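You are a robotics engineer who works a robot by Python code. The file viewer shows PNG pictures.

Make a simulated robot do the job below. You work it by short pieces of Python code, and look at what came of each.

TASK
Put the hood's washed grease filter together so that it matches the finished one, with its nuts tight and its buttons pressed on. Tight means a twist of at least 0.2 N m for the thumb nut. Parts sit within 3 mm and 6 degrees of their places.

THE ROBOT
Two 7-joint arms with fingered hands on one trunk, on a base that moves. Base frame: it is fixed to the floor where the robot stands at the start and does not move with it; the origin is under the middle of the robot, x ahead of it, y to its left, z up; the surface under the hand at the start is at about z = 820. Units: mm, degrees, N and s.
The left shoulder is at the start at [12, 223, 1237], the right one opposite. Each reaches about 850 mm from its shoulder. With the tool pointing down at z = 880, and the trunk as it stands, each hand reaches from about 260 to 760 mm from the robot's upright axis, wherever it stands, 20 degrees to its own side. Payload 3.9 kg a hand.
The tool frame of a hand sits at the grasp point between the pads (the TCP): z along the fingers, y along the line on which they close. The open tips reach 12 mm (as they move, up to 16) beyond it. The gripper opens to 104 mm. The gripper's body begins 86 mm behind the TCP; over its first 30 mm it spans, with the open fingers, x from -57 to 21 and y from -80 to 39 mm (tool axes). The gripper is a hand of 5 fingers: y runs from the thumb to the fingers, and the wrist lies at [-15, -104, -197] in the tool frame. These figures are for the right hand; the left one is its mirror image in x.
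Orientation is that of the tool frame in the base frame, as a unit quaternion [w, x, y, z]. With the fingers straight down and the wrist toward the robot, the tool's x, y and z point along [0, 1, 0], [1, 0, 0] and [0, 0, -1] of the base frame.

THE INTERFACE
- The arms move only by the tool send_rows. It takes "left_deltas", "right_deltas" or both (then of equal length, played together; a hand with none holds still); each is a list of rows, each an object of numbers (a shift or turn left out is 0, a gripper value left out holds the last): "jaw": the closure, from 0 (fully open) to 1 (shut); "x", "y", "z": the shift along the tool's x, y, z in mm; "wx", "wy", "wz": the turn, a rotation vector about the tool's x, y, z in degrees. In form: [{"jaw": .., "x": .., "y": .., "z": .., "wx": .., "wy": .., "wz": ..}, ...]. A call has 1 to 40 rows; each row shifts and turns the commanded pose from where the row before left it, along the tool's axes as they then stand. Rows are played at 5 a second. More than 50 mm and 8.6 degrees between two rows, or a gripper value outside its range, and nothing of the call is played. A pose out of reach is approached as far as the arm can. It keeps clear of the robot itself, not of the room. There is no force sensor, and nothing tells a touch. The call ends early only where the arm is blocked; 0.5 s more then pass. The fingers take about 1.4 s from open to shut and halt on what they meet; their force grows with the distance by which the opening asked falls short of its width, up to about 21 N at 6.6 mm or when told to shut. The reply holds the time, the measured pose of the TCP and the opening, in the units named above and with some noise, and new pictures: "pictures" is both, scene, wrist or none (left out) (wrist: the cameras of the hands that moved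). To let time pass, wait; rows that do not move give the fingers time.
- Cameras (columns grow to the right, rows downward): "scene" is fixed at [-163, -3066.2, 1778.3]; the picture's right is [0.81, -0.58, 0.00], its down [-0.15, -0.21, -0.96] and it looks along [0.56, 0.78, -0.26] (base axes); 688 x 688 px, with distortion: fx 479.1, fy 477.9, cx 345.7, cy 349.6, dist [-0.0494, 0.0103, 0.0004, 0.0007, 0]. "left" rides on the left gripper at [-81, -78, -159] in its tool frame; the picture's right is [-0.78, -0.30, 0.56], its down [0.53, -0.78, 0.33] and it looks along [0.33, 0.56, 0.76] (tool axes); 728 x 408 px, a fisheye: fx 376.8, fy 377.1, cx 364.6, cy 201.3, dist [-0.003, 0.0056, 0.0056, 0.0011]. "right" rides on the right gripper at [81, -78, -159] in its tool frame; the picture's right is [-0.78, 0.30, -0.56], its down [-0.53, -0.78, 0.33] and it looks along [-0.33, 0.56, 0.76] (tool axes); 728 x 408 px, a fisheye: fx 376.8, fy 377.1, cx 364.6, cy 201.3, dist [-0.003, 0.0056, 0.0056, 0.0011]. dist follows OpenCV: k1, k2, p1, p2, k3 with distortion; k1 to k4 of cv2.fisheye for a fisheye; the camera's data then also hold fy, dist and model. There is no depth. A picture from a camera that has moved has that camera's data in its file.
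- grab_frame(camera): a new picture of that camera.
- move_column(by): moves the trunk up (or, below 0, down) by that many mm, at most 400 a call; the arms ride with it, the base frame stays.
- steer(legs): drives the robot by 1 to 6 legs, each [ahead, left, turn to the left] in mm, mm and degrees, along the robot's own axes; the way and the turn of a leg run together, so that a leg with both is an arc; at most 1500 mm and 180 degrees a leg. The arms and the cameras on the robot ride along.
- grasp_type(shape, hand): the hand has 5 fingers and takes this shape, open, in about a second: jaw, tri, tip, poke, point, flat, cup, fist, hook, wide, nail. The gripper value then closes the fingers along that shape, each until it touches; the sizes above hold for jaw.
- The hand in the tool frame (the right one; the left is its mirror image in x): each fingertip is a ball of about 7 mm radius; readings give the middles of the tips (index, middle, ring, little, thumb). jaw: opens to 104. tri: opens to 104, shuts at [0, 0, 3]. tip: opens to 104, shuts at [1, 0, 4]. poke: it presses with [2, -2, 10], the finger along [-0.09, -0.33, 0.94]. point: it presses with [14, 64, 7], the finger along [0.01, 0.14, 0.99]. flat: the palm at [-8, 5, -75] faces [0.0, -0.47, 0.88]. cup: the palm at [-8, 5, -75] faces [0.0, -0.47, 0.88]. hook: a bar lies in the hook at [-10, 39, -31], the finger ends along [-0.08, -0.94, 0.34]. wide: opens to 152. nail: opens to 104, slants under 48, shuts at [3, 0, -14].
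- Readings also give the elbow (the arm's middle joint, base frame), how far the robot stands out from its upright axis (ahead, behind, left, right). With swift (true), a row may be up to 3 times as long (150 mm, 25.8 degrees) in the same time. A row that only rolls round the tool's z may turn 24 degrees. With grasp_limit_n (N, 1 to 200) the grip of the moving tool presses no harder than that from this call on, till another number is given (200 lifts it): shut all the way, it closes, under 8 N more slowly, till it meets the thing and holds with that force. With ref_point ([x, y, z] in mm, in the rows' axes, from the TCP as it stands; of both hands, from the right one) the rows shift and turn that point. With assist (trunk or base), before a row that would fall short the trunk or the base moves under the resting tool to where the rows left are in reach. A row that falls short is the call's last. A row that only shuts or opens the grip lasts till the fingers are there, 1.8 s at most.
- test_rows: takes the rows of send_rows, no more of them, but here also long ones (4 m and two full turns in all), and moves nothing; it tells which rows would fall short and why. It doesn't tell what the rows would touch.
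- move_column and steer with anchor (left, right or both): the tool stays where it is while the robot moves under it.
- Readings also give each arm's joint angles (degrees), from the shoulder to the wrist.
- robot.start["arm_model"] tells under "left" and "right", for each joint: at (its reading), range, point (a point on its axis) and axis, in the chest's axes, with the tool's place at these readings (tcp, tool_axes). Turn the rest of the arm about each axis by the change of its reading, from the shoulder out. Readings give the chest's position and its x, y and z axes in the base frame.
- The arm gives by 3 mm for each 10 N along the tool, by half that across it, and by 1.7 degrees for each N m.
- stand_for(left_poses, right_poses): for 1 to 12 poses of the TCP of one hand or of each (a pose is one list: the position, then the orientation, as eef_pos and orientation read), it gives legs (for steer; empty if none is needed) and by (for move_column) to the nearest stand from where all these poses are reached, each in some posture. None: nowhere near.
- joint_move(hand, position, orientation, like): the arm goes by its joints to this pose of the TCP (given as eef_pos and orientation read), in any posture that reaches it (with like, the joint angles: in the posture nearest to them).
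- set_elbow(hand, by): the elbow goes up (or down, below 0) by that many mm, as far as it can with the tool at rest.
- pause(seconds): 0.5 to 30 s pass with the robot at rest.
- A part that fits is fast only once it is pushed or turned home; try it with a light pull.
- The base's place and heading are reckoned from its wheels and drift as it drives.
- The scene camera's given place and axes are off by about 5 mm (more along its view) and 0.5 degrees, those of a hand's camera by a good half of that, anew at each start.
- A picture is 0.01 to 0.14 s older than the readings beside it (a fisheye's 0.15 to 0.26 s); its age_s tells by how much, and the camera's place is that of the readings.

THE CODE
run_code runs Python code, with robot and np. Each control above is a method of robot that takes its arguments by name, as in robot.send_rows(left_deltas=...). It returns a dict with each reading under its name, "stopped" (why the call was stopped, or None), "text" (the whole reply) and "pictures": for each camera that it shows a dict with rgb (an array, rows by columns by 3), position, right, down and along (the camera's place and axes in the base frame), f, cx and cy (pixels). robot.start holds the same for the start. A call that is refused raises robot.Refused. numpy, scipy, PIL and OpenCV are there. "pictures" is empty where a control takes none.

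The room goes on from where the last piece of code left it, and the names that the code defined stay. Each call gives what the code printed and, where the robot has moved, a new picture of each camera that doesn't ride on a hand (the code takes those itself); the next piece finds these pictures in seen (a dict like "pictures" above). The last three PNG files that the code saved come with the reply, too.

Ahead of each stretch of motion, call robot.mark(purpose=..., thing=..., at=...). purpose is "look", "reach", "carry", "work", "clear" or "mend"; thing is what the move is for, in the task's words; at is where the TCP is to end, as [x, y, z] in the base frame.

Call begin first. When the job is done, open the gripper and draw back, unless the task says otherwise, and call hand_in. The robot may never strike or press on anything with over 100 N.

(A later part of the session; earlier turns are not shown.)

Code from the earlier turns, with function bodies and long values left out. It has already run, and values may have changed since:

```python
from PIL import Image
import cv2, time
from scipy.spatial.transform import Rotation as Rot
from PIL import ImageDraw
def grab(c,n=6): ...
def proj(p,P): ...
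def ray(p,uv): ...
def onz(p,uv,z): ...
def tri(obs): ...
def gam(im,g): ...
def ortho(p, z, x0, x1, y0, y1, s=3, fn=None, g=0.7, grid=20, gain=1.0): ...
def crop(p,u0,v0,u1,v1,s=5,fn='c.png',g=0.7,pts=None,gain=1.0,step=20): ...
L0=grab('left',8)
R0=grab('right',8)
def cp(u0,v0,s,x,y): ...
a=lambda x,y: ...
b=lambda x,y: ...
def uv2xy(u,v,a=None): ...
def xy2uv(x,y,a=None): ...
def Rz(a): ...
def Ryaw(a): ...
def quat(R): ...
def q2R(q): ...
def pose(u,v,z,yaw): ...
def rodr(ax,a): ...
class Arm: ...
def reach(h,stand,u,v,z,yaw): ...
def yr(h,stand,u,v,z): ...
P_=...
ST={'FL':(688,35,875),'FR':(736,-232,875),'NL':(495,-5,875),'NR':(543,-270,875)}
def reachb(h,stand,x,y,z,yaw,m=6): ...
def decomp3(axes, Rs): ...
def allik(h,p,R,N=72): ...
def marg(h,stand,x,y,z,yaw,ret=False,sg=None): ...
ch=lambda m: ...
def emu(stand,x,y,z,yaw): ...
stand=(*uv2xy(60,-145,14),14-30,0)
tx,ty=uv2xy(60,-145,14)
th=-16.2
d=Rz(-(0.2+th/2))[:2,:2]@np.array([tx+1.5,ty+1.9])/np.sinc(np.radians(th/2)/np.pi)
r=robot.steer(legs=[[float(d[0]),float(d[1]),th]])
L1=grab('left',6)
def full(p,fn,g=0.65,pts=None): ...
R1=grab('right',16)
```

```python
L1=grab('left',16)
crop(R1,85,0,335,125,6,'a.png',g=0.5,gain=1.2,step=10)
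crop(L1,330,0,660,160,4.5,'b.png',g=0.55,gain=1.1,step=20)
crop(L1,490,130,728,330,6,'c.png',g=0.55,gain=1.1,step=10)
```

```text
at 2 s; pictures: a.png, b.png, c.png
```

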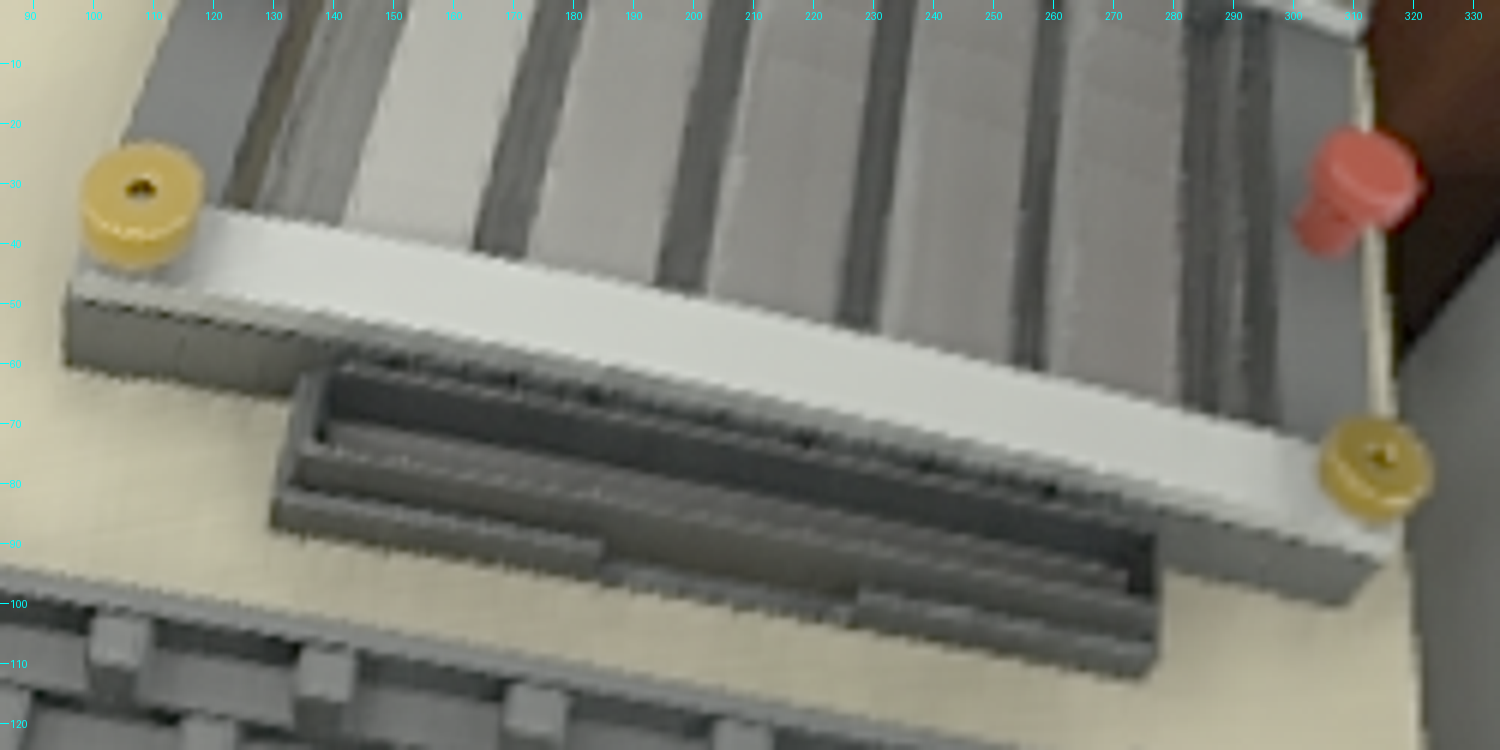

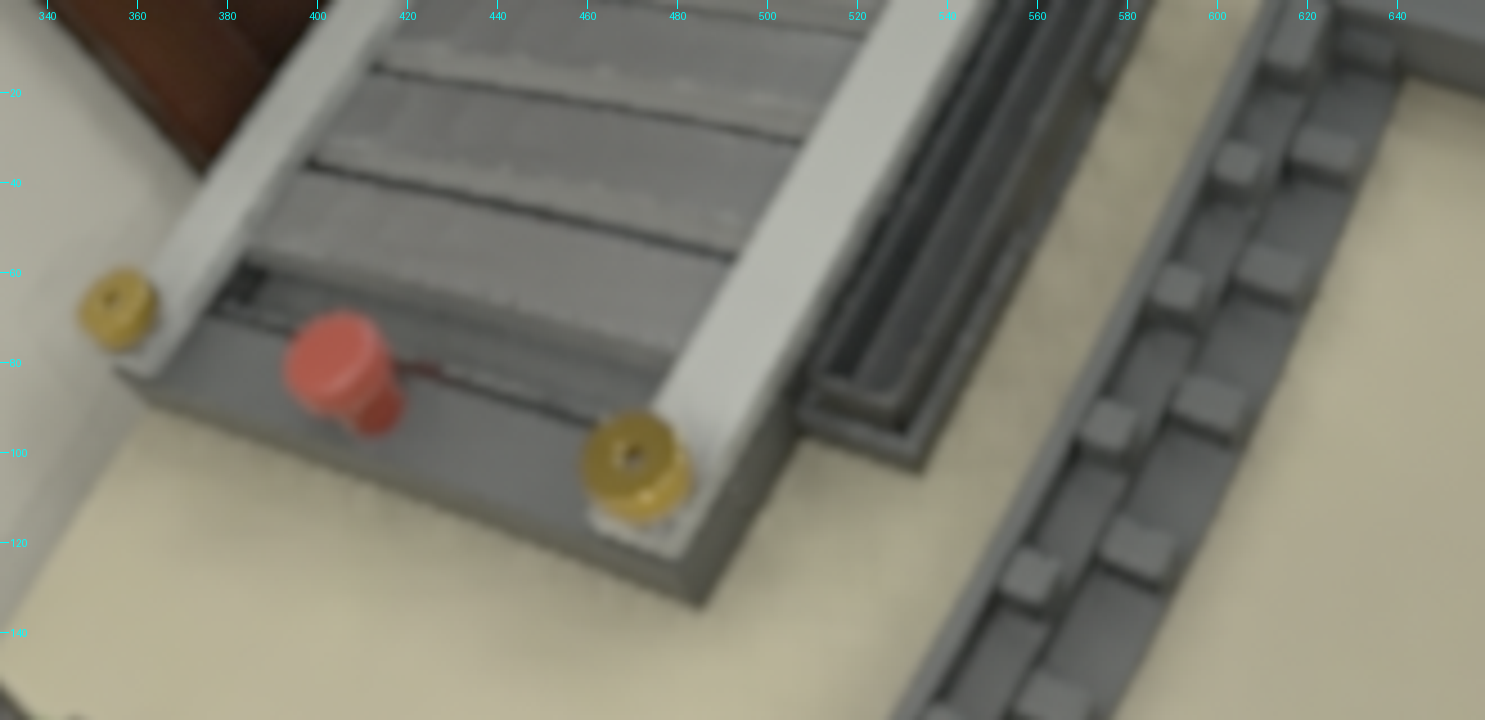

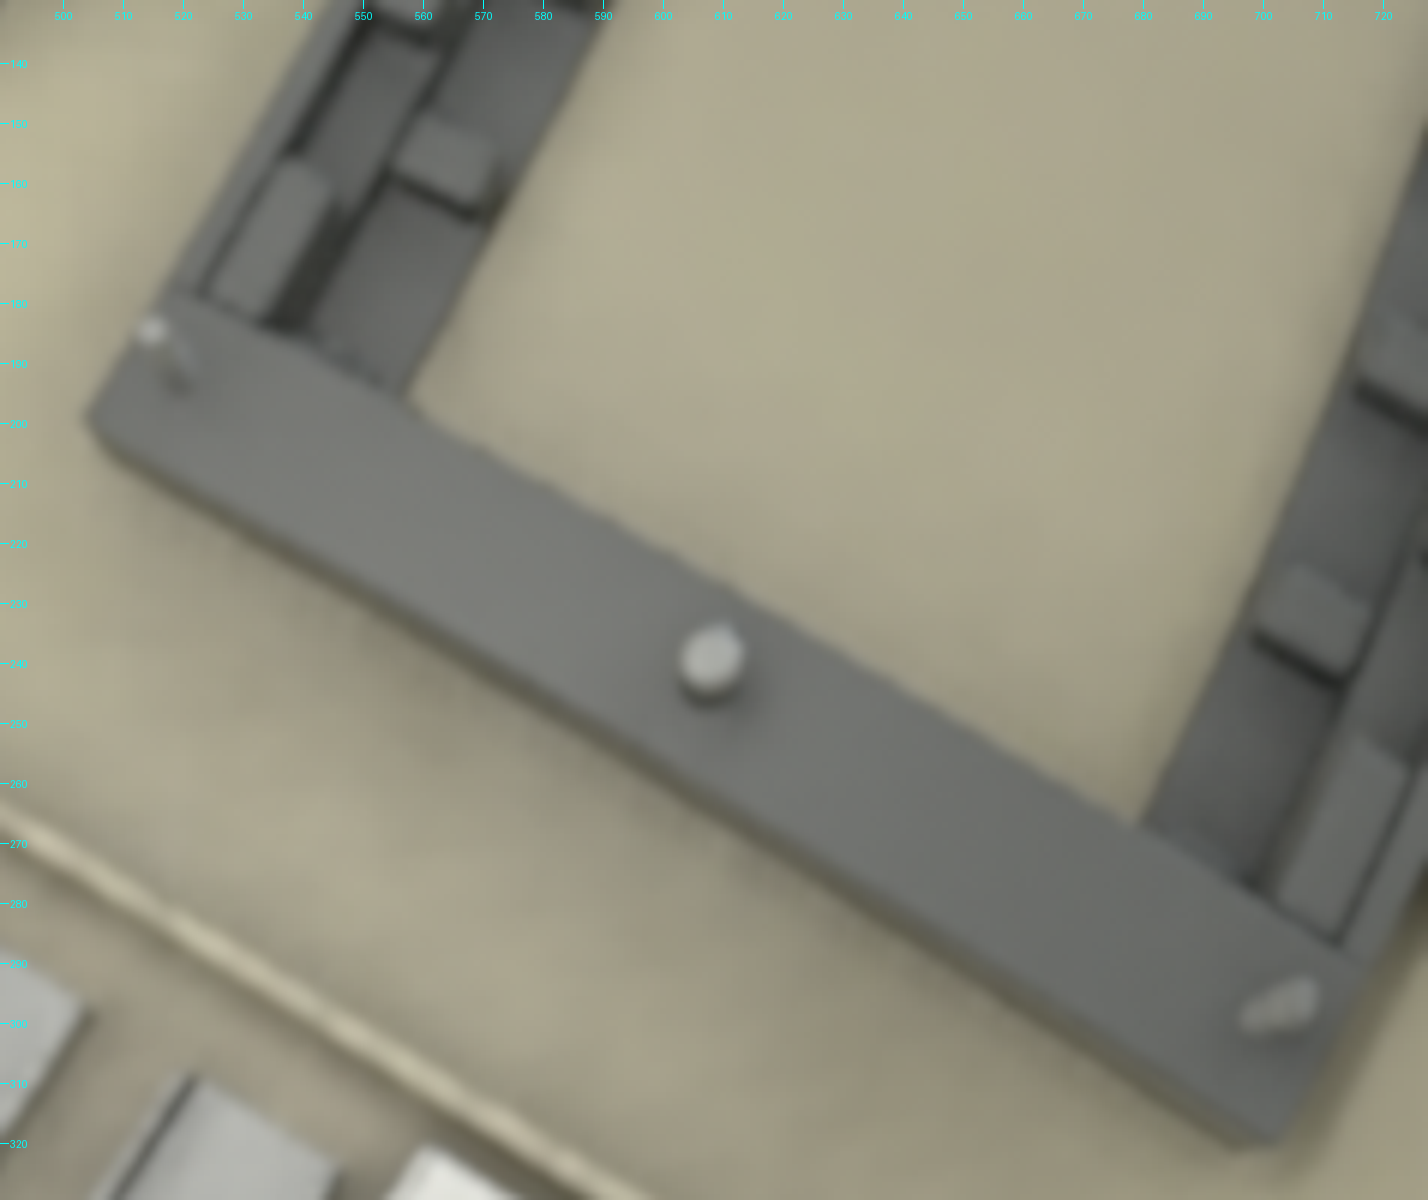

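```python
ps=[robot.grab_frame(camera='left') for i in range(4)]
print(ps[0].keys()); print([p['pictures']['left']['position'] for p in ps],[p['pictures']['left']['along'] for p in ps])
from scipy.optimize import least_squares
M0=dict(La=110,Lb=150,H=22,w=26,t=6,Li=70,h1=3,sa=98,sb=137,sh=20,ph=12,pitch=42,ta=80,th=12,ua=98,uh=20,seatA=150,seatB=100,seatH=10)
def MP(n,m):
    k=n.split(':'); sa=1 if 'F' in k[1] else -1; sb=1 if 'L' in k[1] else -1
    t=k[0]
    if t=='corner': return [sa*m['La'],sb*m['Lb'],m['H']]
    if t=='cornerb': return [sa*m['La'],sb*m['Lb'],0]
    if t=='railo': return [sa*m['La'],sb*(m['Lb']-m['w']),m['H']]
    if t=='raili': return [sa*(m['La']-m['t']),sb*(m['Lb']-m['w']),m['H']]
    if t=='ledge': return [sa*m['Li'],sb*(m['Lb']-m['w']),m['h1']]
    if t=='studb': return [sa*m['sa'],sb*m['sb'],m['H']]
    if t=='studt': return [sa*m['sa'],sb*m['sb'],m['H']+m['sh']]
    if t=='pinb': return [0,sb*m['sb'],m['H']]
    if t=='pint': return [0,sb*m['sb'],m['H']+m['ph']]
    if t=='lt': return [sa*m['ta'],(3-int(k[2]))*m['pitch'],m['th']]
    if t=='ut': return [sa*m['ua'],(2.5-int(k[2]))*m['pitch'],m['uh']]
    if t=='seat': return [-m['seatA'],sb*m['seatB'],m['seatH']]
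OBS=[]
def add(view,cr,d):
    for k,v in d.items(): OBS.append((view,k,cp(*cr,*v)))
add('R1',(0,70,8),{'corner:FL':(286,138),'studb:FL':(343,215),'studt:FL':(327,124),'railo:FL':(447,163),'raili:FL':(440,190),'ledge:FL':(397,462),'lt:F:1':(676,407),'lt:F:2':(952,447),'lt:F:3':(1231,494),'ut:F:1':(838,294),'ut:F:2':(1114,340),'pint:L':(138,800),'pinb:L':(160,845)})
add('R1',(140,90,8),{'lt:F:4':(388,375),'lt:F:5':(662,422),'ut:F:3':(275,230),'ut:F:4':(550,275),'studb:FR':(1033,362),'studt:FR':(1078,300),'railo:FR':(953,292),'ledge:FR':(898,560),'pint:R':(1055,910),'pinb:R':(1022,940)})
add('R1',(0,230,5),{'lt:N:1':(300,157),'lt:N:2':(496,178),'lt:N:3':(696,197),'lt:N:4':(893,212),'lt:N:5':(1088,222),'ut:N:1':(384,240),'ut:N:2':(589,260),'ut:N:3':(797,276),'ut:N:4':(1002,286),'ledge:NL':(128,90),'ledge:NR':(1263,185),'railo:NL':(77,265),'railo:NR':(1298,352),'corner:NR':(1408,348),'studb:NR':(1355,297),'studt:NR':(1385,290),'seat:L':(207,465),'seat:R':(1170,509)})
add('L1',(490,130,6),{'studt:FL':(152,330),'studb:FL':(180,378),'corner:FL':(84,415),'pint:L':(712,657),'studt:NL':(1297,998),'studb:NL':(1257,1015),'corner:NL':(1280,1140),'lt:F:1':(443,158),'lt:N:1':(1312,620),'cornerb:FL':(108,457),'cornerb:NL':(1238,1150)})
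add('L1',(330,0,4.5),{'lt:F:5':(1323,148),'lt:F:4':(1272,268),'lt:F:3':(1208,402),'lt:F:2':(1137,545),'ut:F:4':(1238,163),'ut:F:3':(1177,288),'ut:F:2':(1107,422),'ut:F:1':(1030,572)})
add('R0',(220,110,5.5),{'corner:FL':(362,65),'studb:FL':(405,122),'studt:FL':(432,85),'pint:L':(312,446),'pinb:L':(296,466),'studt:NL':(214,865),'studb:NL':(185,885),'cornerb:NL':(78,930),'corner:NL':(104,921),'lt:N:1':(425,905),'lt:N:2':(600,962),'lt:N:3':(760,1012),'ut:N:1':(518,997),'ut:N:2':(688,1045),'lt:F:1':(567,290),'lt:F:2':(708,362),'ut:F:1':(668,257),'seat:L':(300,1168),'ledge:FR':(1168,638)})
VIEW={'R1':R1,'L1':L1,'R0':R0}
def adj(p,d):
    q=dict(p); R=np.array([p['right'],p['down'],p['along']])
    q['position']=p['position']+np.array(d[:3])@R; R2=Rot.from_rotvec(np.radians(d[3:6])).as_matrix().T@R
    q['right'],q['down'],q['along']=R2; return q
keys=list(M0)
def W(F,P): return np.asarray(P,float)@Rz(F[3]).T+np.array(F[:3])
def res(x):
    m=dict(zip(keys,x)); n=len(keys); F=x[n:n+4]; dR=x[n+4:n+10]; dL=x[n+10:n+16]; dF=x[n+16:n+19]
    V={'R1':adj(R1,dR),'L1':adj(L1,dL),'R0':adj(R0,dR)}
    F0=F+np.array([dF[0],dF[1],0,dF[2]])
    r=[(proj(V[v],W(F0 if v=='R0' else F,MP(k,m)))-uv)/0.4 for v,k,uv in OBS]
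    pr=np.array([2,2,2,.25,.25,.25])
    return np.r_[np.ravel(r),dR/pr,dL/pr,dF/np.array([4,4,.5]),(x[:n]-np.array(list(M0.values())))/20]
x0=np.r_[list(M0.values()),612,-115,822,10.5,np.zeros(15)]
s=least_squares(res,x0,loss='soft_l1'); x=s.x; n=len(keys)
sd=np.sqrt(np.diag(np.linalg.inv(s.jac.T@s.jac)))
M=dict(zip(keys,x)); print({k:(round(v,1),round(e,1)) for (k,v),e in zip(M.items(),sd)}); print(x[n:].round(2),sd[n:].round(2))
rr=res(x)[:2*len(OBS)].reshape(-1,2)*.4; print(rr.std(),[(o[0],o[1],r.round(1)) for o,r in zip(OBS,rr) if np.abs(r).max()>.8])
F=x[n:n+4].copy(); dR=x[n+4:n+10].copy(); dL=x[n+10:n+16].copy()
```

```text
dict_keys(['stopped', 'text', 'taken', 'pictures'])
[array([ 535.2,   80.6, 1182.8]), array([ 535.2,   80.6, 1182.8]), array([ 535.2,   80.6, 1182.8]), array([ 535.2,   80.6, 1182.8])] [array([ 0.6247,  0.1627, -0.7638]), array([ 0.6247,  0.1627, -0.7638]), array([ 0.6247,  0.1627, -0.7638]), array([ 0.6247,  0.1627, -0.7638])]
{'La': (np.float64(109.0), np.float64(1.1)), 'Lb': (np.float64(158.8), np.float64(1.6)), 'H': (np.float64(20.6), np.float64(1.1)), 'w': (np.float64(27.0), np.float64(0.4)), 't': (np.float64(5.2), np.float64(0.6)), 'Li': (np.float64(69.9), np.float64(0.8)), 'h1': (np.float64(-0.8), np.float64(1.3)), 'sa': (np.float64(97.5), np.float64(1.0)), 'sb': (np.float64(145.6), np.float64(1.4)), 'sh': (np.float64(21.0), np.float64(0.6)), 'ph': (np.float64(12.7), np.float64(0.8)), 'pitch': (np.float64(43.9), np.float64(0.4)), 'ta': (np.float64(81.1), np.float64(0.8)), 'th': (np.float64(9.2), np.float64(1.1)), 'ua': (np.float64(97.4), np.float64(1.0)), 'uh': (np.float64(19.3), np.float64(1.1)), 'seatA': (np.float64(144.4), np.float64(1.5)), 'seatB': (np.float64(103.9), np.float64(1.1)), 'seatH': (np.float64(10.0), np.float64(1.5))}
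[ 6.0900e+02 -1.2991e+02  8.2407e+02  1.1120e+01 -1.4000e-01  2.9000e-01
  8.7000e-01 -3.9000e-01  3.3000e-01 -9.0000e-02 -6.5000e-01  1.2000e-01
 -6.5000e-01 -1.0000e-01  1.0000e-01 -9.0000e-02  4.7000e-01  1.1500e+00
  1.7000e-01] [2.22 1.84 4.28 0.21 1.77 1.69 1.62 0.2  0.13 0.17 1.82 1.69 1.72 0.18
 0.22 0.18 1.6  2.38 0.11]
0.35658126895002046 [('R1', 'ledge:NR', array([-0.4,  1.1])), ('R1', 'railo:NR', array([-0.4, -0.9])), ('R1', 'studt:NR', array([ 0.1, -0.9])), ('R0', 'studb:FL', array([-1.4, -0.2])), ('R0', 'studt:FL', array([ 0.4, -1. ])), ('R0', 'studb:NL', array([-0.9,  0. ])), ('R0', 'ut:N:2', array([0.5, 0.8]))]
at 2 s; pictures: none, as the robot has not moved
```

```python
def orthoF(p,Fr,h,a0,a1,b0,b1,s=3,fn=None,g=0.7,grid=10,gain=1.0,lines=None,lab=2):
    xs=a1-(np.arange(int((a1-a0)*s))+.5)/s; ys=b1-(np.arange(int((b1-b0)*s))+.5)/s
    X,Y=np.meshgrid(xs,ys,indexing='ij')
    uv=proj(p,W(Fr,np.stack([X,Y,np.full_like(X,h)],-1))).astype(np.float32)
    im=cv2.remap(np.asarray(p['rgb'],np.float32),uv[...,0],uv[...,1],cv2.INTER_CUBIC)
    im=Image.fromarray(gam(im*gain,g).astype(np.uint8)); d=ImageDraw.Draw(im)
    if grid:
        for x in np.arange(np.ceil(a0/grid)*grid,a1,grid):
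            r=(a1-x)*s-.5
            if round(x/grid)%lab==0: d.text((2,r-5),str(int(x)),fill=(0,255,255))
            for y in np.arange(np.ceil(b0/grid)*grid,b1,grid):
                c=(b1-y)*s-.5; d.point([(c,r),(c+1,r),(c-1,r),(c,r+1),(c,r-1)],fill=(0,255,255))
        for y in np.arange(np.ceil(b0/grid)*grid,b1,grid):
            if round(y/grid)%lab==0: d.text(((b1-y)*s-8,2),str(int(y)),fill=(0,255,255))
    if fn: im.save(fn)
    return im
TR=np.array([0,0,0,12.5])
orthoF(adj(L0,dL),TR,843,430,900,-50,450,2.6,'a.png')
orthoF(adj(R0,dR),TR,843,430,900,-50,220,2.6,'b.png')
orthoF(adj(L1,dL),TR,843,430,900,-50,220,2.6,'c.png')
```

```text
at 2 s; pictures: a.png, b.png, c.png
```

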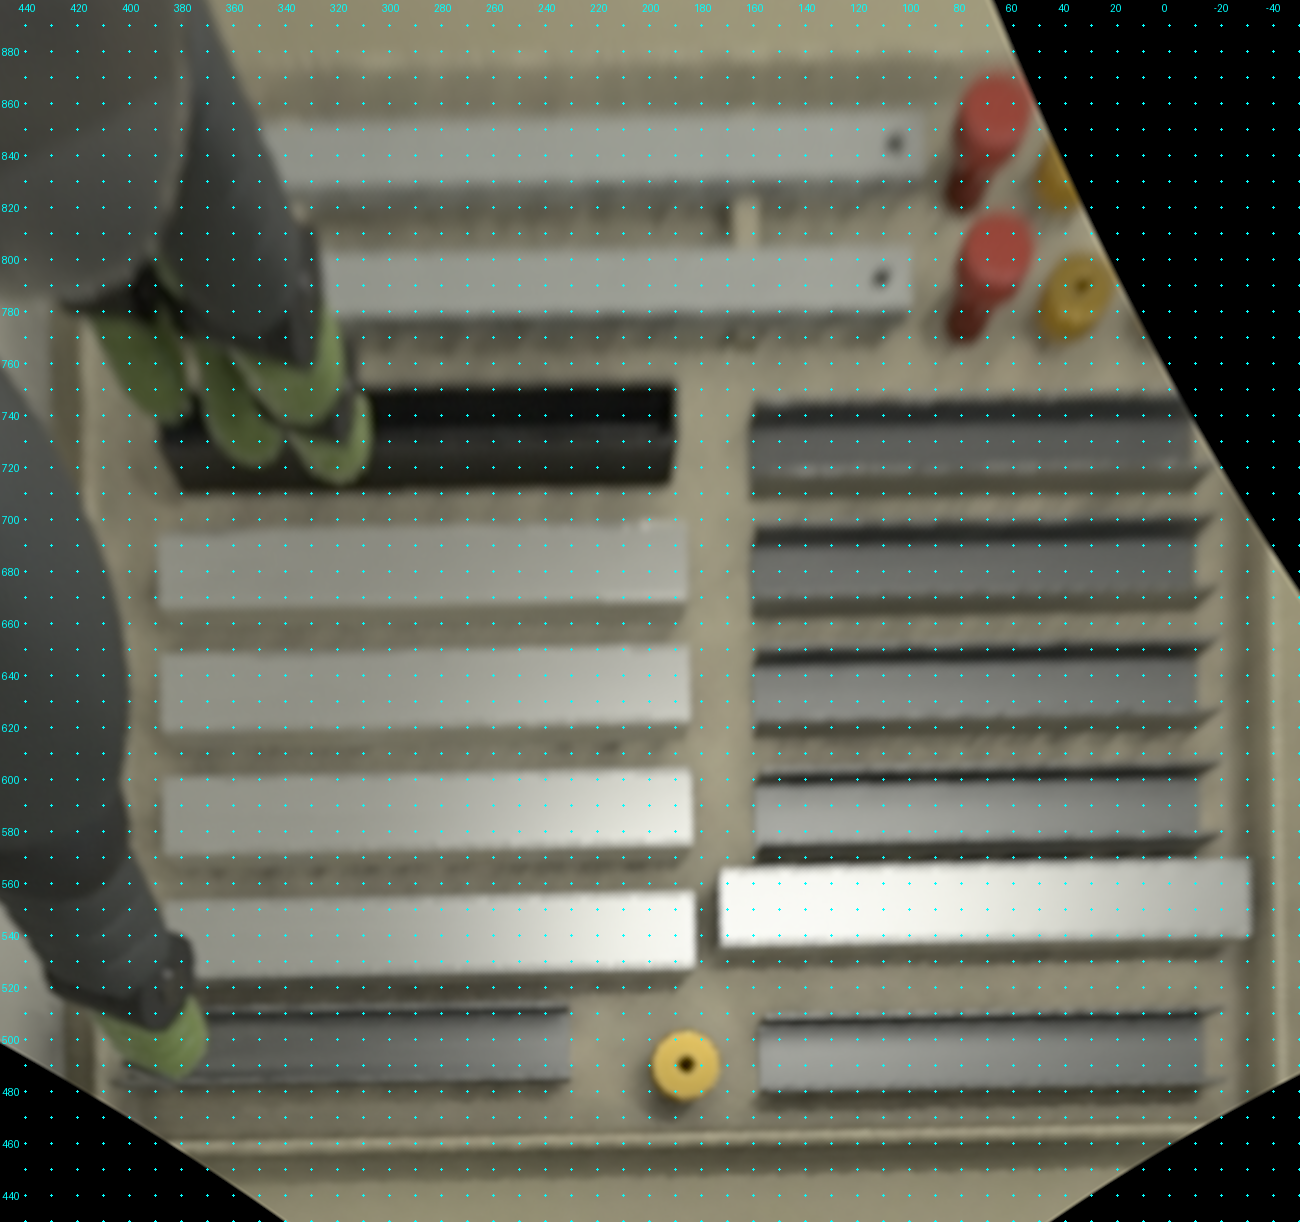

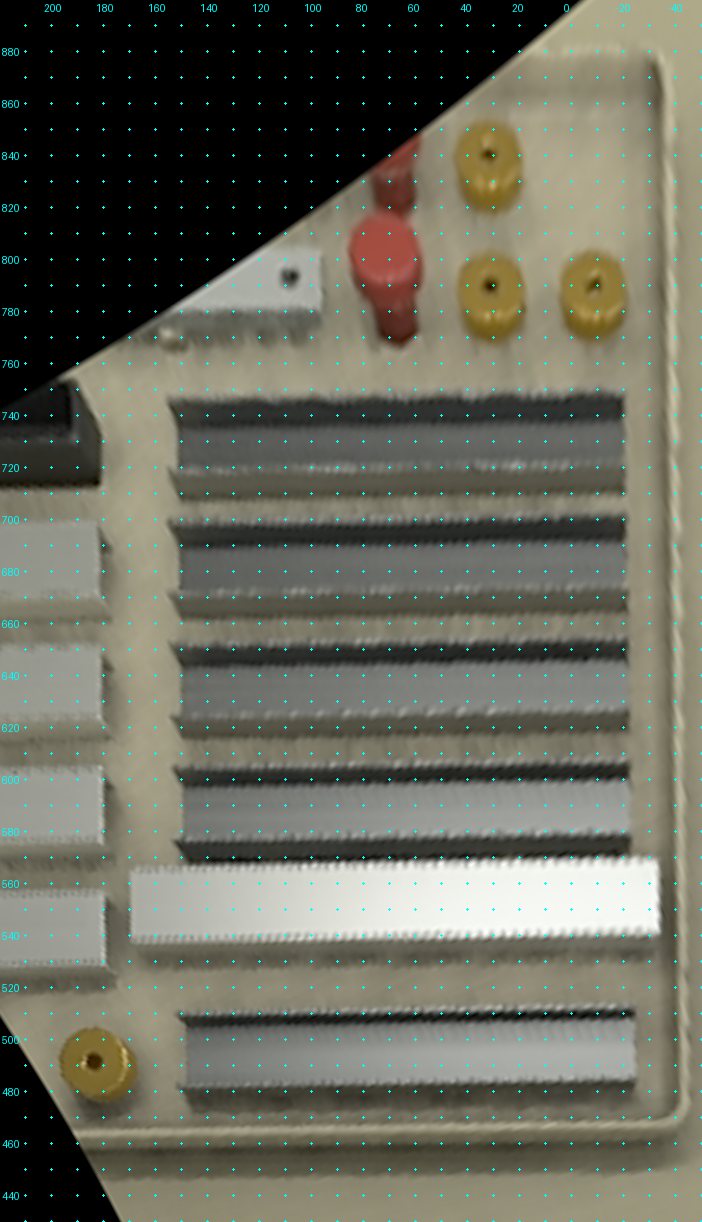

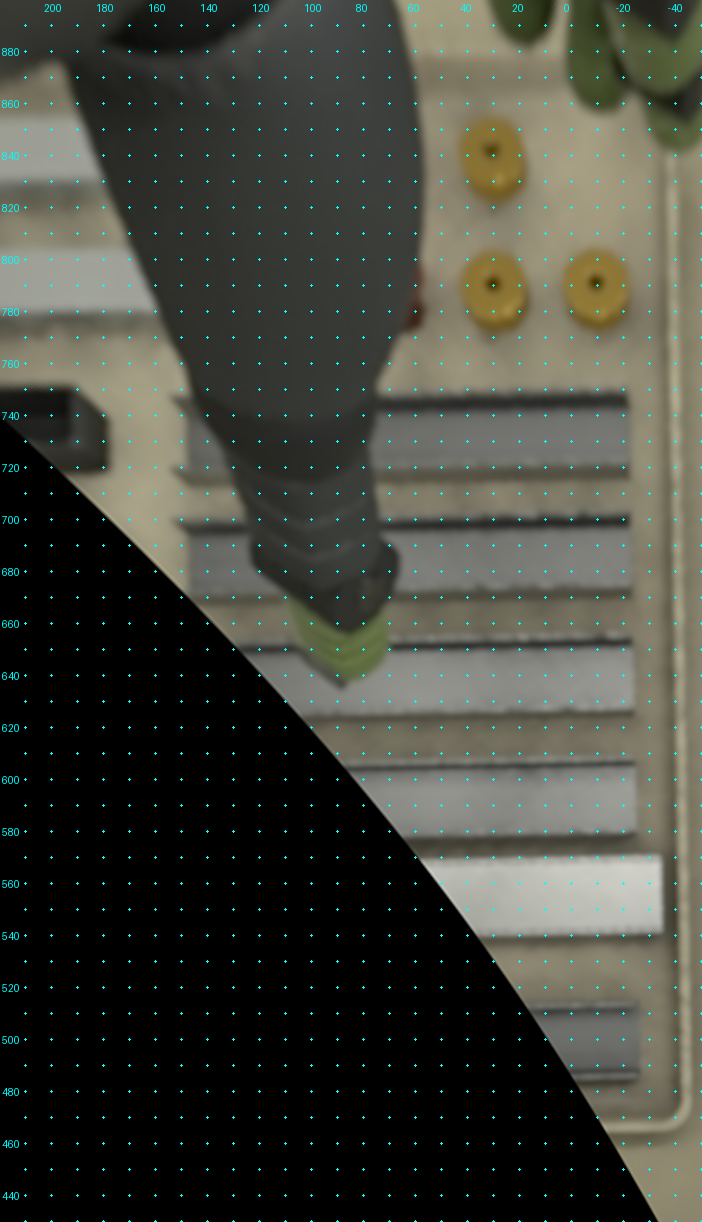

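```python
import json
def TRw(a,b,z,ang=None): 
    return np.r_[uv2xy(a,b,12.5 if ang is None else ang),z]
LOG=[]
def meas(r,h): return np.array(r[h+'_eef_pos']),q2R(r[h+'_orientation'])
last=r if 'left_eef_pos' in r else None
robot.mark(purpose='reach',thing='lower baffle',at=[*map(float,TRw(685,67,880))])
r=robot.grasp_type(shape='tri',hand='left'); print(r['text']); last=r
p=grab('left',4); full(p,'a.png')
```

```text
t: 3.0
left_eef_pos: [632.7, 135.9, 1022.2]
left_orientation: [0.0, 0.8, 0.6, -0.002]
left_finger_gap: 102.4
left_shape: tri
left_fingertips: [[-9.4, 57.6, 2.8], [8.8, 59.1, 3.2], [26.2, -7.7, -51.9], [37.2, -9.4, -56.9], [-0.4, -58.4, 1.5]]
left_joint angles: [23.1, 33.4, 16.1, 113.9, 36.8, -104.3, 0.7]
left_elbow: [337.8, 227.7, 997.1]
right_eef_pos: [512.0, -252.5, 1083.6]
right_orientation: [0.0, 0.8, 0.6, -0.001]
right_finger_gap: 103.9
right_shape: jaw
right_fingertips: [[6.2, 58.4, 3.1], [-11.4, 58.8, 3.6], [-28.4, 58.4, -0.1], [-42.3, 56.7, -19.9], [-0.4, -58.4, 2.1]]
right_joint angles: [84.9, 19.7, -75.6, 113.2, -127.8, 102.5, -96.1]
right_elbow: [319.5, -518.2, 1211.3]
trunk travel left (down, up): [-351.0, 40.0]
robot x, y, heading: [95.7, -127.6, -16.5]
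stands out: [518.0, 333.0, 480.0, 378.0]
chest position: [70.0, -117.2, 1237.6]
chest axes: [[0.9595, -0.2814, -0.008], [0.2814, 0.9596, -0.0013], [0.0081, -0.001, 1.0]]
at 3 s; pictures: scene, a.png
```

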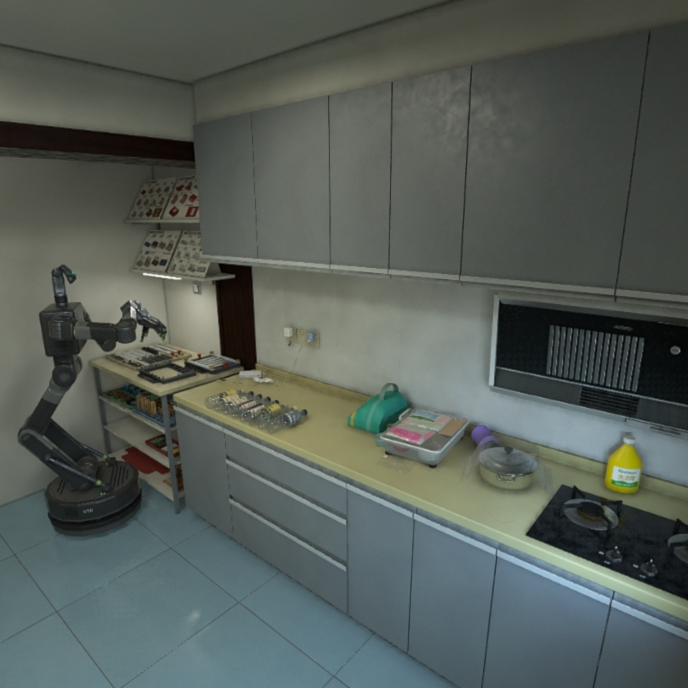

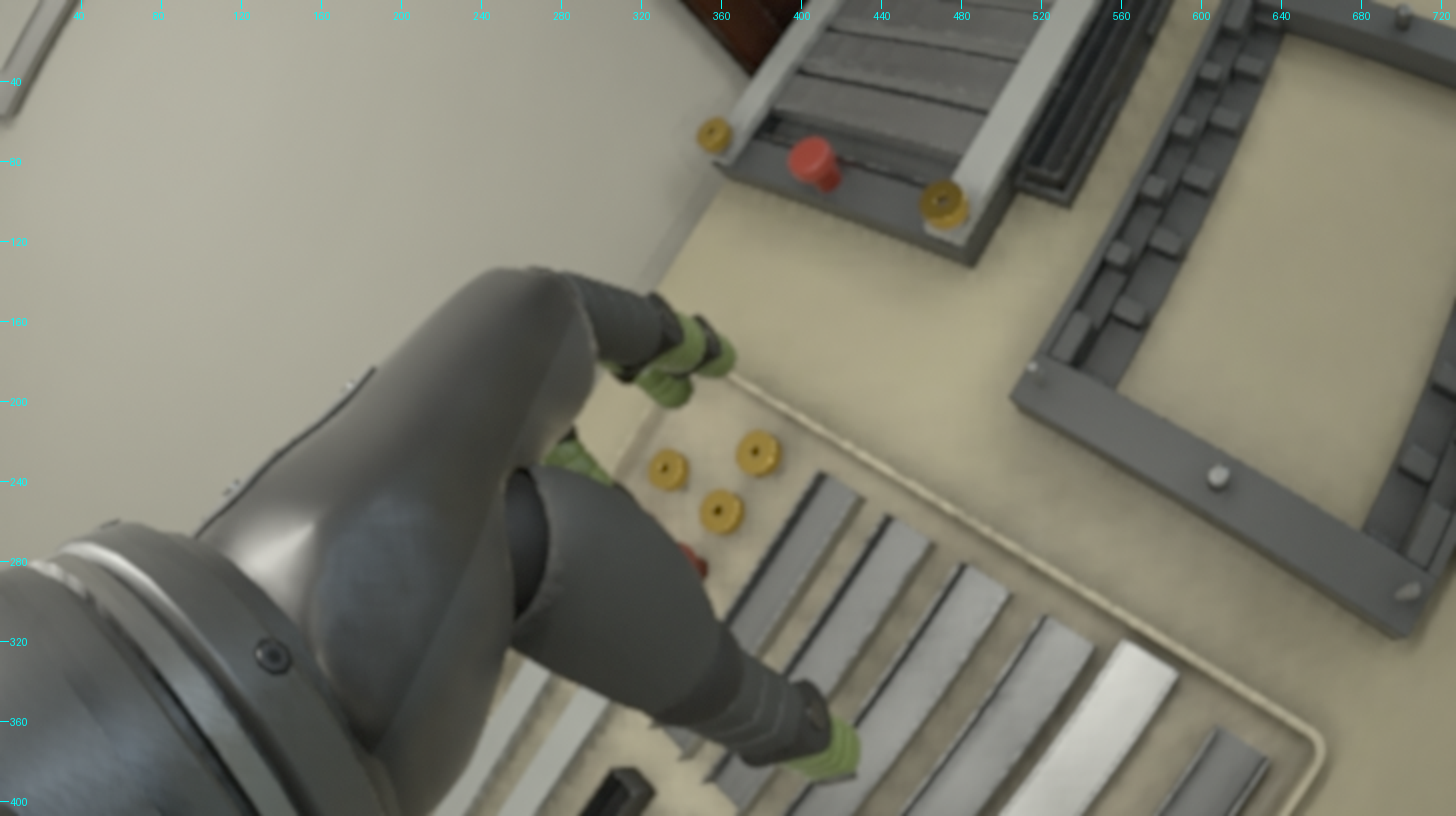

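```python
def shift(p,q,box):
    u0,v0,u1,v1=box
    a=cv2.cvtColor(np.asarray(p['rgb'],np.float32),cv2.COLOR_RGB2GRAY)[v0:v1,u0:u1]; b=cv2.cvtColor(np.asarray(q['rgb'],np.float32),cv2.COLOR_RGB2GRAY)[v0:v1,u0:u1]
    w=np.eye(2,3,dtype=np.float32); cc,w=cv2.findTransformECC(a,b,w,cv2.MOTION_TRANSLATION,(3,100,1e-5),None,3); return w[:,2].round(2)
L2=grab('left',8); R2=grab('right',8)
g=robot.grab_frame(camera='left'); print(g['text'],g['taken'])
for box in [(330,200,420,280),(560,200,660,290),(380,50,500,140),(100,280,180,370)]: print('L',shift(L1,L2,box),shift(p,L2,box))
for box in [(10,70,110,200),(230,110,300,230),(30,240,290,340),(550,320,640,390)]: print('R',shift(R1,R2,box))
for a_,b_ in ((L1,L2),(R1,R2)):
    print(a_['position'],b_['position'],a_['along'],b_['along'],a_['right'],b_['right'],a_['age_s'],b_['age_s'])
    P=W(F,MP('pint:L',M)); print(proj(b_,P)-proj(a_,P))
```

```text
taken 
L [ 0.58 -1.22] [-0.  0.]
L [ 0.61 -1.9 ] [-0.   -0.01]
L [ 0.71 -1.11] [-0.01 -0.  ]
L [-0.07 -0.  ] [0.01 0.01]
R [1.29 0.13]
R [1.02 0.37]
R [ 1.29 -0.08]
R [-0.   -0.01]
[ 535.2   80.6 1182.8] [ 535.3   80.3 1182.8] [ 0.62465111  0.16270586 -0.76376553] [ 0.6246333   0.16349138 -0.76361235] [-0.50476737 -0.66213549 -0.5538831 ] [-0.50450701 -0.66190097 -0.55440038] 0.229 0.227
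[0.08961326 0.13045554]
[ 461.7 -153.9 1244.7] [ 461.9 -154.2 1244.6] [ 0.43765222 -0.47728103 -0.7620127 ] [ 0.4376213  -0.47715824 -0.76210735] [ 0.06741728 -0.82768221  0.5571329 ] [ 0.06753502 -0.82774065  0.5570318 ] 0.171 0.17
[-0.26931069  0.02384903]
at 3 s; pictures: none, as the robot has not moved
```

```python
L2=grab('left',16); R2=grab('right',16)
def gray(p): return cv2.cvtColor(np.asarray(p['rgb'],np.float32),cv2.COLOR_RGB2GRAY)
def lk(p,q,uvs,win=25):
    a=gam(gray(p),.7).astype(np.uint8); b=gam(gray(q),.7).astype(np.uint8)
    o,st,er=cv2.calcOpticalFlowPyrLK(a,b,np.array(uvs,np.float32).reshape(-1,1,2),None,winSize=(win,win),maxLevel=1); return o.reshape(-1,2).astype(float)
OBS2=[]
for v,k,uv in OBS:
    if v=='R1': OBS2.append(('R2',k,lk(R1,R2,[uv])[0]))
    elif v=='L1': OBS2.append(('L2',k,lk(L1,L2,[uv])[0]))
    else: OBS2.append((v,k,uv))
OBS=OBS2
def res(x):
    m=dict(zip(keys,x)); n=len(keys); F=x[n:n+4]; dR=x[n+4:n+10]; dL=x[n+10:n+16]; dF=x[n+16:n+19]
    V={'R2':adj(R2,dR),'L2':adj(L2,dL),'R0':adj(R0,dR)}
    F0=F+np.array([dF[0],dF[1],0,dF[2]])
    r=[(proj(V[v],W(F0 if v=='R0' else F,MP(k,m)))-uv)/0.4 for v,k,uv in OBS]
    pr=np.array([2,2,2,.25,.25,.25])
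    return np.r_[np.ravel(r),dR/pr,dL/pr,dF/np.array([4,4,.5]),(x[:n]-np.array(list(M0.values())))/20]
s=least_squares(res,x,loss='soft_l1'); x=s.x
M=dict(zip(keys,x)); print({k:round(float(v),1) for k,v in M.items()}); print(x[n:].round(2))
F=x[n:n+4].copy(); dR=x[n+4:n+10].copy(); dL=x[n+10:n+16].copy()

CMD={h:list(meas(last,h)) for h in ('left','right')}
JAW={'left':0.,'right':0.}
from scipy.ndimage import gaussian_filter1d
def plan(h,wps,v=45.,w=8.0,blend=0.8,start=None):
    # wps: list of dict(p,R,jaw,v) ; returns list of (p,R,jaw) per row
    p0,R0_=start if start is not None else CMD[h]; j0=JAW[h]
    T=[0.];Ps=[np.array(p0,float)];Rs=[R0_];Js=[j0]
    for k in wps:
        p=np.array(k.get('p',Ps[-1]),float);R=k.get('R',Rs[-1]); j=k.get('jaw',Js[-1])
        ang=np.degrees(np.linalg.norm(Rot.from_matrix(Rs[-1].T@R).as_rotvec()))
        t=max(np.linalg.norm(p-Ps[-1])/k.get('v',v),ang/k.get('w',w),k.get('t',0),1e-3)
        T.append(T[-1]+t);Ps.append(p);Rs.append(R);Js.append(j)
    # rotation as cumulative world rotvec (fine for near-single-axis turns)
    rv=[np.zeros(3)]
    for a_,b_ in zip(Rs[:-1],Rs[1:]): rv.append(rv[-1]+Rot.from_matrix(b_@a_.T).as_rotvec())
    from scipy.spatial.transform import Slerp
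    sl=Slerp(T,Rot.from_matrix(np.array(Rs)))
    N=int(np.ceil(T[-1]+2*blend-1e-6)); N=max(N,1); out=[]
    off=np.linspace(-blend,blend,21) if blend>0 else np.zeros(1); wt=(1-np.abs(off)/(blend+1e-9))+1e-6; wt/=wt.sum()
    for i in range(1,N+1):
        t=-blend+(T[-1]+2*blend)*i/N; ts=np.clip(t+off,0,T[-1])
        p=np.array([np.interp(ts,T,np.array(Ps)[:,c])@wt for c in range(3)])
        out.append((p,sl(ts).mean(weights=wt).as_matrix(),float(np.interp(np.clip(t+blend,0,T[-1]),T,Js))))
    return out
def torows(h,path,hold=0):
    p,R=CMD[h]; rows=[]; jl=JAW[h]
    for q,S,j in path:
        d=R.T@(q-p); wv=np.degrees(Rot.from_matrix(R.T@S).as_rotvec())
        row=dict(x=float(d[0]),y=float(d[1]),z=float(d[2]),wx=float(wv[0]),wy=float(wv[1]),wz=float(wv[2]))
        if abs(j-jl)>1e-6: row['jaw']=float(j); jl=j
        rows.append(row); p,R=q,S
    return rows+[dict(x=0.) for i in range(hold)]
def yawof(R): return np.degrees(np.arctan2(R[1,1],R[0,1]))
def report(r,h):
    p,R=meas(r,h); e=p-CMD[h][0]; er=np.degrees(Rot.from_matrix(R@CMD[h][1].T).as_rotvec())
    print('t',r['t'],h,'pos',p,'yaw %.2f'%yawof(R),'err',e.round(1),er.round(2),'gap',r[h+'_finger_gap'],'stop',r['stopped'])
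    print('   tips',[r[h+'_fingertips'][i] for i in (0,1,4)],'q',r[h+'_joint angles'],'elb',r[h+'_elbow'])
def go(h,wps,hold=0,test=False,quiet=False,**kw):
    global last
    pk={k:kw.pop(k) for k in ('v','w','blend') if k in kw}
    path=plan(h,wps,**pk); rows=torows(h,path,hold)
    if test:
        t=robot.test_rows(**{h+'_deltas':rows[:40]}); print(len(rows),'rows:',t['text']); return t
    for i in range(0,len(rows),40):
        r=robot.send_rows(**{h+'_deltas':rows[i:i+40]},**kw); last=r
        if r['stopped']: break
    CMD[h]=[path[-1][0].copy(),path[-1][1].copy()]; JAW[h]=path[-1][2]
    LOG.append((h,CMD[h][0].copy(),CMD[h][1].copy(),JAW[h],{k:v for k,v in r.items() if k not in('pictures','text')}))
    if not quiet or r['stopped']: report(r,h)
    if r['stopped']: print(r['text'])
    return r
def D(p=None,yaw=None,**k):
    d=dict(k)
    if p is not None: d['p']=np.array(p,float)
    if yaw is not None: d['R']=Ryaw(yaw)
    return d
go('left',[D(TRw(718,67,885),13.3,jaw=0.85)],hold=2,test=True)
```

```text
{'La': 109.0, 'Lb': 159.1, 'H': 20.6, 'w': 27.4, 't': 5.1, 'Li': 70.0, 'h1': -0.7, 'sa': 97.6, 'sb': 145.7, 'sh': 21.0, 'ph': 12.7, 'pitch': 43.9, 'ta': 81.2, 'th': 9.2, 'ua': 97.6, 'uh': 19.3, 'seatA': 144.5, 'seatB': 104.0, 'seatH': 10.0}
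[ 6.1006e+02 -1.3192e+02  8.2358e+02  1.1110e+01  2.0000e-01  2.6000e-01
  9.5000e-01 -3.6000e-01  3.5000e-01 -9.0000e-02 -6.9000e-01  4.9000e-01
 -5.8000e-01  0.0000e+00  1.1000e-01 -1.5000e-01  2.1000e-01  2.6700e+00
  1.8000e-01]
8 rows: every row is in reach
left fingertips at the last pose, as now bent (base frame): [[743.0, 225.0, 883.0], [740.0, 243.0, 882.0], [672.0, 244.0, 938.0], [667.0, 254.0, 943.0], [627.0, 207.0, 884.0]]
at 3 s; pictures: scene
```

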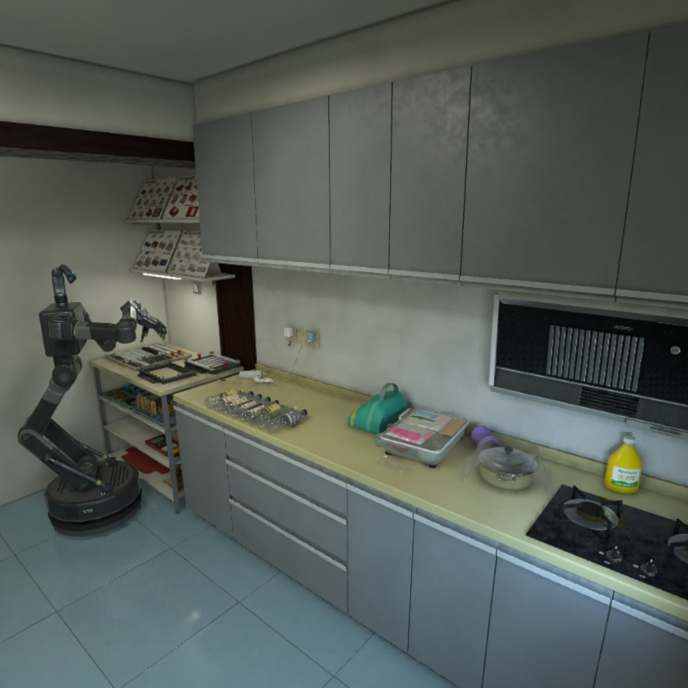

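```python
CAMT={'right':(np.array([81,-78,-159.]),),'left':(np.array([-81,-78,-159.]),)}
def camtool(h,p,r):
    t,R=meas(r,h); return R.T@(p['position']-t),np.array([p['right'],p['down'],p['along']])@R
CT={'right':camtool('right',R2,last),'left':camtool('left',L2,last)}; print(CT)
def simcam(h,t,R):
    q=dict(R2 if h=='right' else L2); q['position']=t+R@CT[h][0]; q['right'],q['down'],q['along']=CT[h][1]@R.T; return q
def lookpose(C,T,pix,roll=0):
    q=simcam('right',np.zeros(3),np.eye(3)); dt=ray(q,pix); rt=ray(q,np.array(pix)+[1,0])-dt; rt/=np.linalg.norm(rt)
    d=(T-C)/np.linalg.norm(T-C); rw=np.cross(d,[0,0,1.]); rw/=np.linalg.norm(rw); rw=rodr(d,np.radians(roll))@rw
    R=np.c_[d,rw,np.cross(d,rw)]@np.c_[dt,rt,np.cross(dt,rt)].T; U,S,Vt=np.linalg.svd(R); R=U@Vt
    return C-R@CT['right'][0],R
for roll in (0,-15,15):
    tR,RR=lookpose(np.array([455,-490,1115.]),W(F,[-15,-10,20]),np.array([195,205.]),roll)
    q=simcam('right',tR,RR)
    print(roll,tR.round(0),RR.round(2).tolist(),[proj(q,W(F,MP(k,M))).round(0).tolist() for k in ('corner:FL','corner:FR','corner:NL','corner:NR','seat:R')],'wrist',(tR+RR@[-15,-104,-197]).round(0))
    go('right',[dict(p=tR,R=RR,jaw=0.9)],test=True)
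```

```text
{'right': (array([  80.08237002,  -75.81322249, -161.03747796]), array([[-0.77661176,  0.2959331 , -0.55614546],
       [-0.53395243, -0.77769107,  0.33180026],
       [-0.33431867,  0.5546352 ,  0.76197823]])), 'left': (array([ -81.16120576,  -78.32090432, -160.15359699]), array([[-0.77490769, -0.29766006,  0.55759892],
       [ 0.53644113, -0.77627045,  0.33111193],
       [ 0.33428877,  0.55570017,  0.76121504]]))}
0 [ 574. -408.  983.] [[-0.65, 0.76, 0.06], [0.64, 0.5, 0.59], [0.41, 0.42, -0.81]] [[203.0, 130.0], [353.0, 232.0], [78.0, 166.0], [206.0, 327.0], [140.0, 312.0]] wrist [ 494. -586. 1093.]
10 rows: every row is in reach
right fingertips at the last pose, as now bent (base frame): [[613.0, -375.0, 1010.0], [625.0, -385.0, 1003.0], [636.0, -398.0, 999.0], [643.0, -420.0, 1007.0], [529.0, -438.0, 959.0]]
-15 [ 585. -399. 1001.] [[-0.81, 0.58, 0.13], [0.55, 0.64, 0.53], [0.22, 0.5, -0.84]] [[222.0, 134.0], [342.0, 271.0], [93.0, 135.0], [175.0, 325.0], [115.0, 293.0]] wrist [ 511. -579. 1110.]
12 rows: every row is in reach
right fingertips at the last pose, as now bent (base frame): [[613.0, -358.0, 1031.0], [627.0, -366.0, 1027.0], [640.0, -378.0, 1026.0], [649.0, -398.0, 1038.0], [550.0, -437.0, 972.0]]
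15 [ 559. -414.  968.] [[-0.45, 0.89, -0.0], [0.68, 0.35, 0.64], [0.58, 0.29, -0.76]] [[184.0, 130.0], [355.0, 191.0], [72.0, 200.0], [235.0, 320.0], [170.0, 323.0]] wrist [ 473. -588. 1080.]
9 rows: right hand would fall short: row 7, 8, 9 (row 7: joint 7 at its end (1 is at the shoulder); short by 10.0 mm and 3.0 degrees; another posture of the arm reaches the last pose; with assist the robot looks for a place from which the rows are in reach)
right fingertips at the last pose, as now bent (base frame): [[607.0, -389.0, 988.0], [615.0, -400.0, 978.0], [623.0, -414.0, 971.0], [628.0, -437.0, 977.0], [505.0, -435.0, 951.0]]
at 3 s; pictures: scene
```

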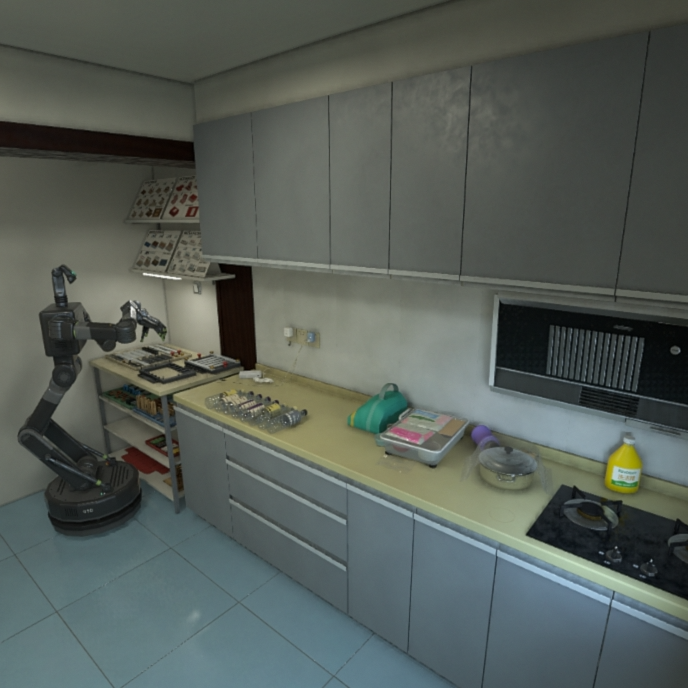

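```python
def go2(wl,wr,hold=2,**kw):
    global last
    pl=plan('left',wl); pr=plan('right',wr); N=max(len(pl),len(pr))
    pl+= [pl[-1]]*(N-len(pl)); pr+=[pr[-1]]*(N-len(pr))
    r=robot.send_rows(left_deltas=torows('left',pl,hold),right_deltas=torows('right',pr,hold),**kw); last=r
    for h,path in (('left',pl),('right',pr)):
        CMD[h]=[path[-1][0].copy(),path[-1][1].copy()]; JAW[h]=path[-1][2]; report(r,h)
    return r
tR,RR=lookpose(np.array([460,-485,1115.]),W(F,[-15,-10,20]),np.array([160,190.]),-5)
go('right',[dict(p=tR,R=RR)],test=True)
tgt=TRw(718,66,880)
robot.mark(purpose='reach',thing='lower baffle',at=[*map(float,tgt)])
go2([D(tgt,13.3,jaw=0.87,t=7)],[dict(p=tR,R=RR,jaw=0.85)])
def snap(h,n=8):
    p=grab(h,n); p['tcp'],p['Rt']=meas(last,h); p['tips']=np.array(last[h+'_fingertips']); p['cmd']=[c.copy() for c in CMD[h]]; return p
L3=snap('left'); R3=snap('right',12)
full(L3,'a.png',pts=[L3['tcp']+L3['Rt']@t for t in L3['tips']]); full(R3,'b.png')
```

```text
10 rows: every row is in reach
right fingertips at the last pose, as now bent (base frame): [[630.0, -382.0, 1017.0], [643.0, -393.0, 1011.0], [654.0, -407.0, 1010.0], [659.0, -428.0, 1020.0], [549.0, -448.0, 963.0]]
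t 6.0 left pos [683.9 215.5 884.9] yaw 12.09 err [-2.8 -4.3  4.9] [ 0.16  0.02 -1.21] gap 12.5 stop None
   tips [[-9.0, 14.4, 3.5], [9.4, 14.0, 4.2], [0.1, -15.0, 2.7]] q [14.8, 27.3, 17.8, 95.4, 14.5, -80.7, 12.3] elb [298.1, 209.5, 963.5]
t 6.0 right pos [ 571.1 -374.8 1018.3] yaw 21.07 err [-21.8  42.2  29.1] [ -6.25   6.23 -15.9 ] gap 18.4 stop None
   tips [[6.1, 15.5, 4.1], [-11.1, 16.2, 3.9], [-0.1, -18.1, 3.1]] q [71.3, 50.9, -77.6, 99.2, -93.0, 32.7, -172.3] elb [178.6, -637.2, 1172.1]
at 6 s; pictures: scene, a.png, b.png
```

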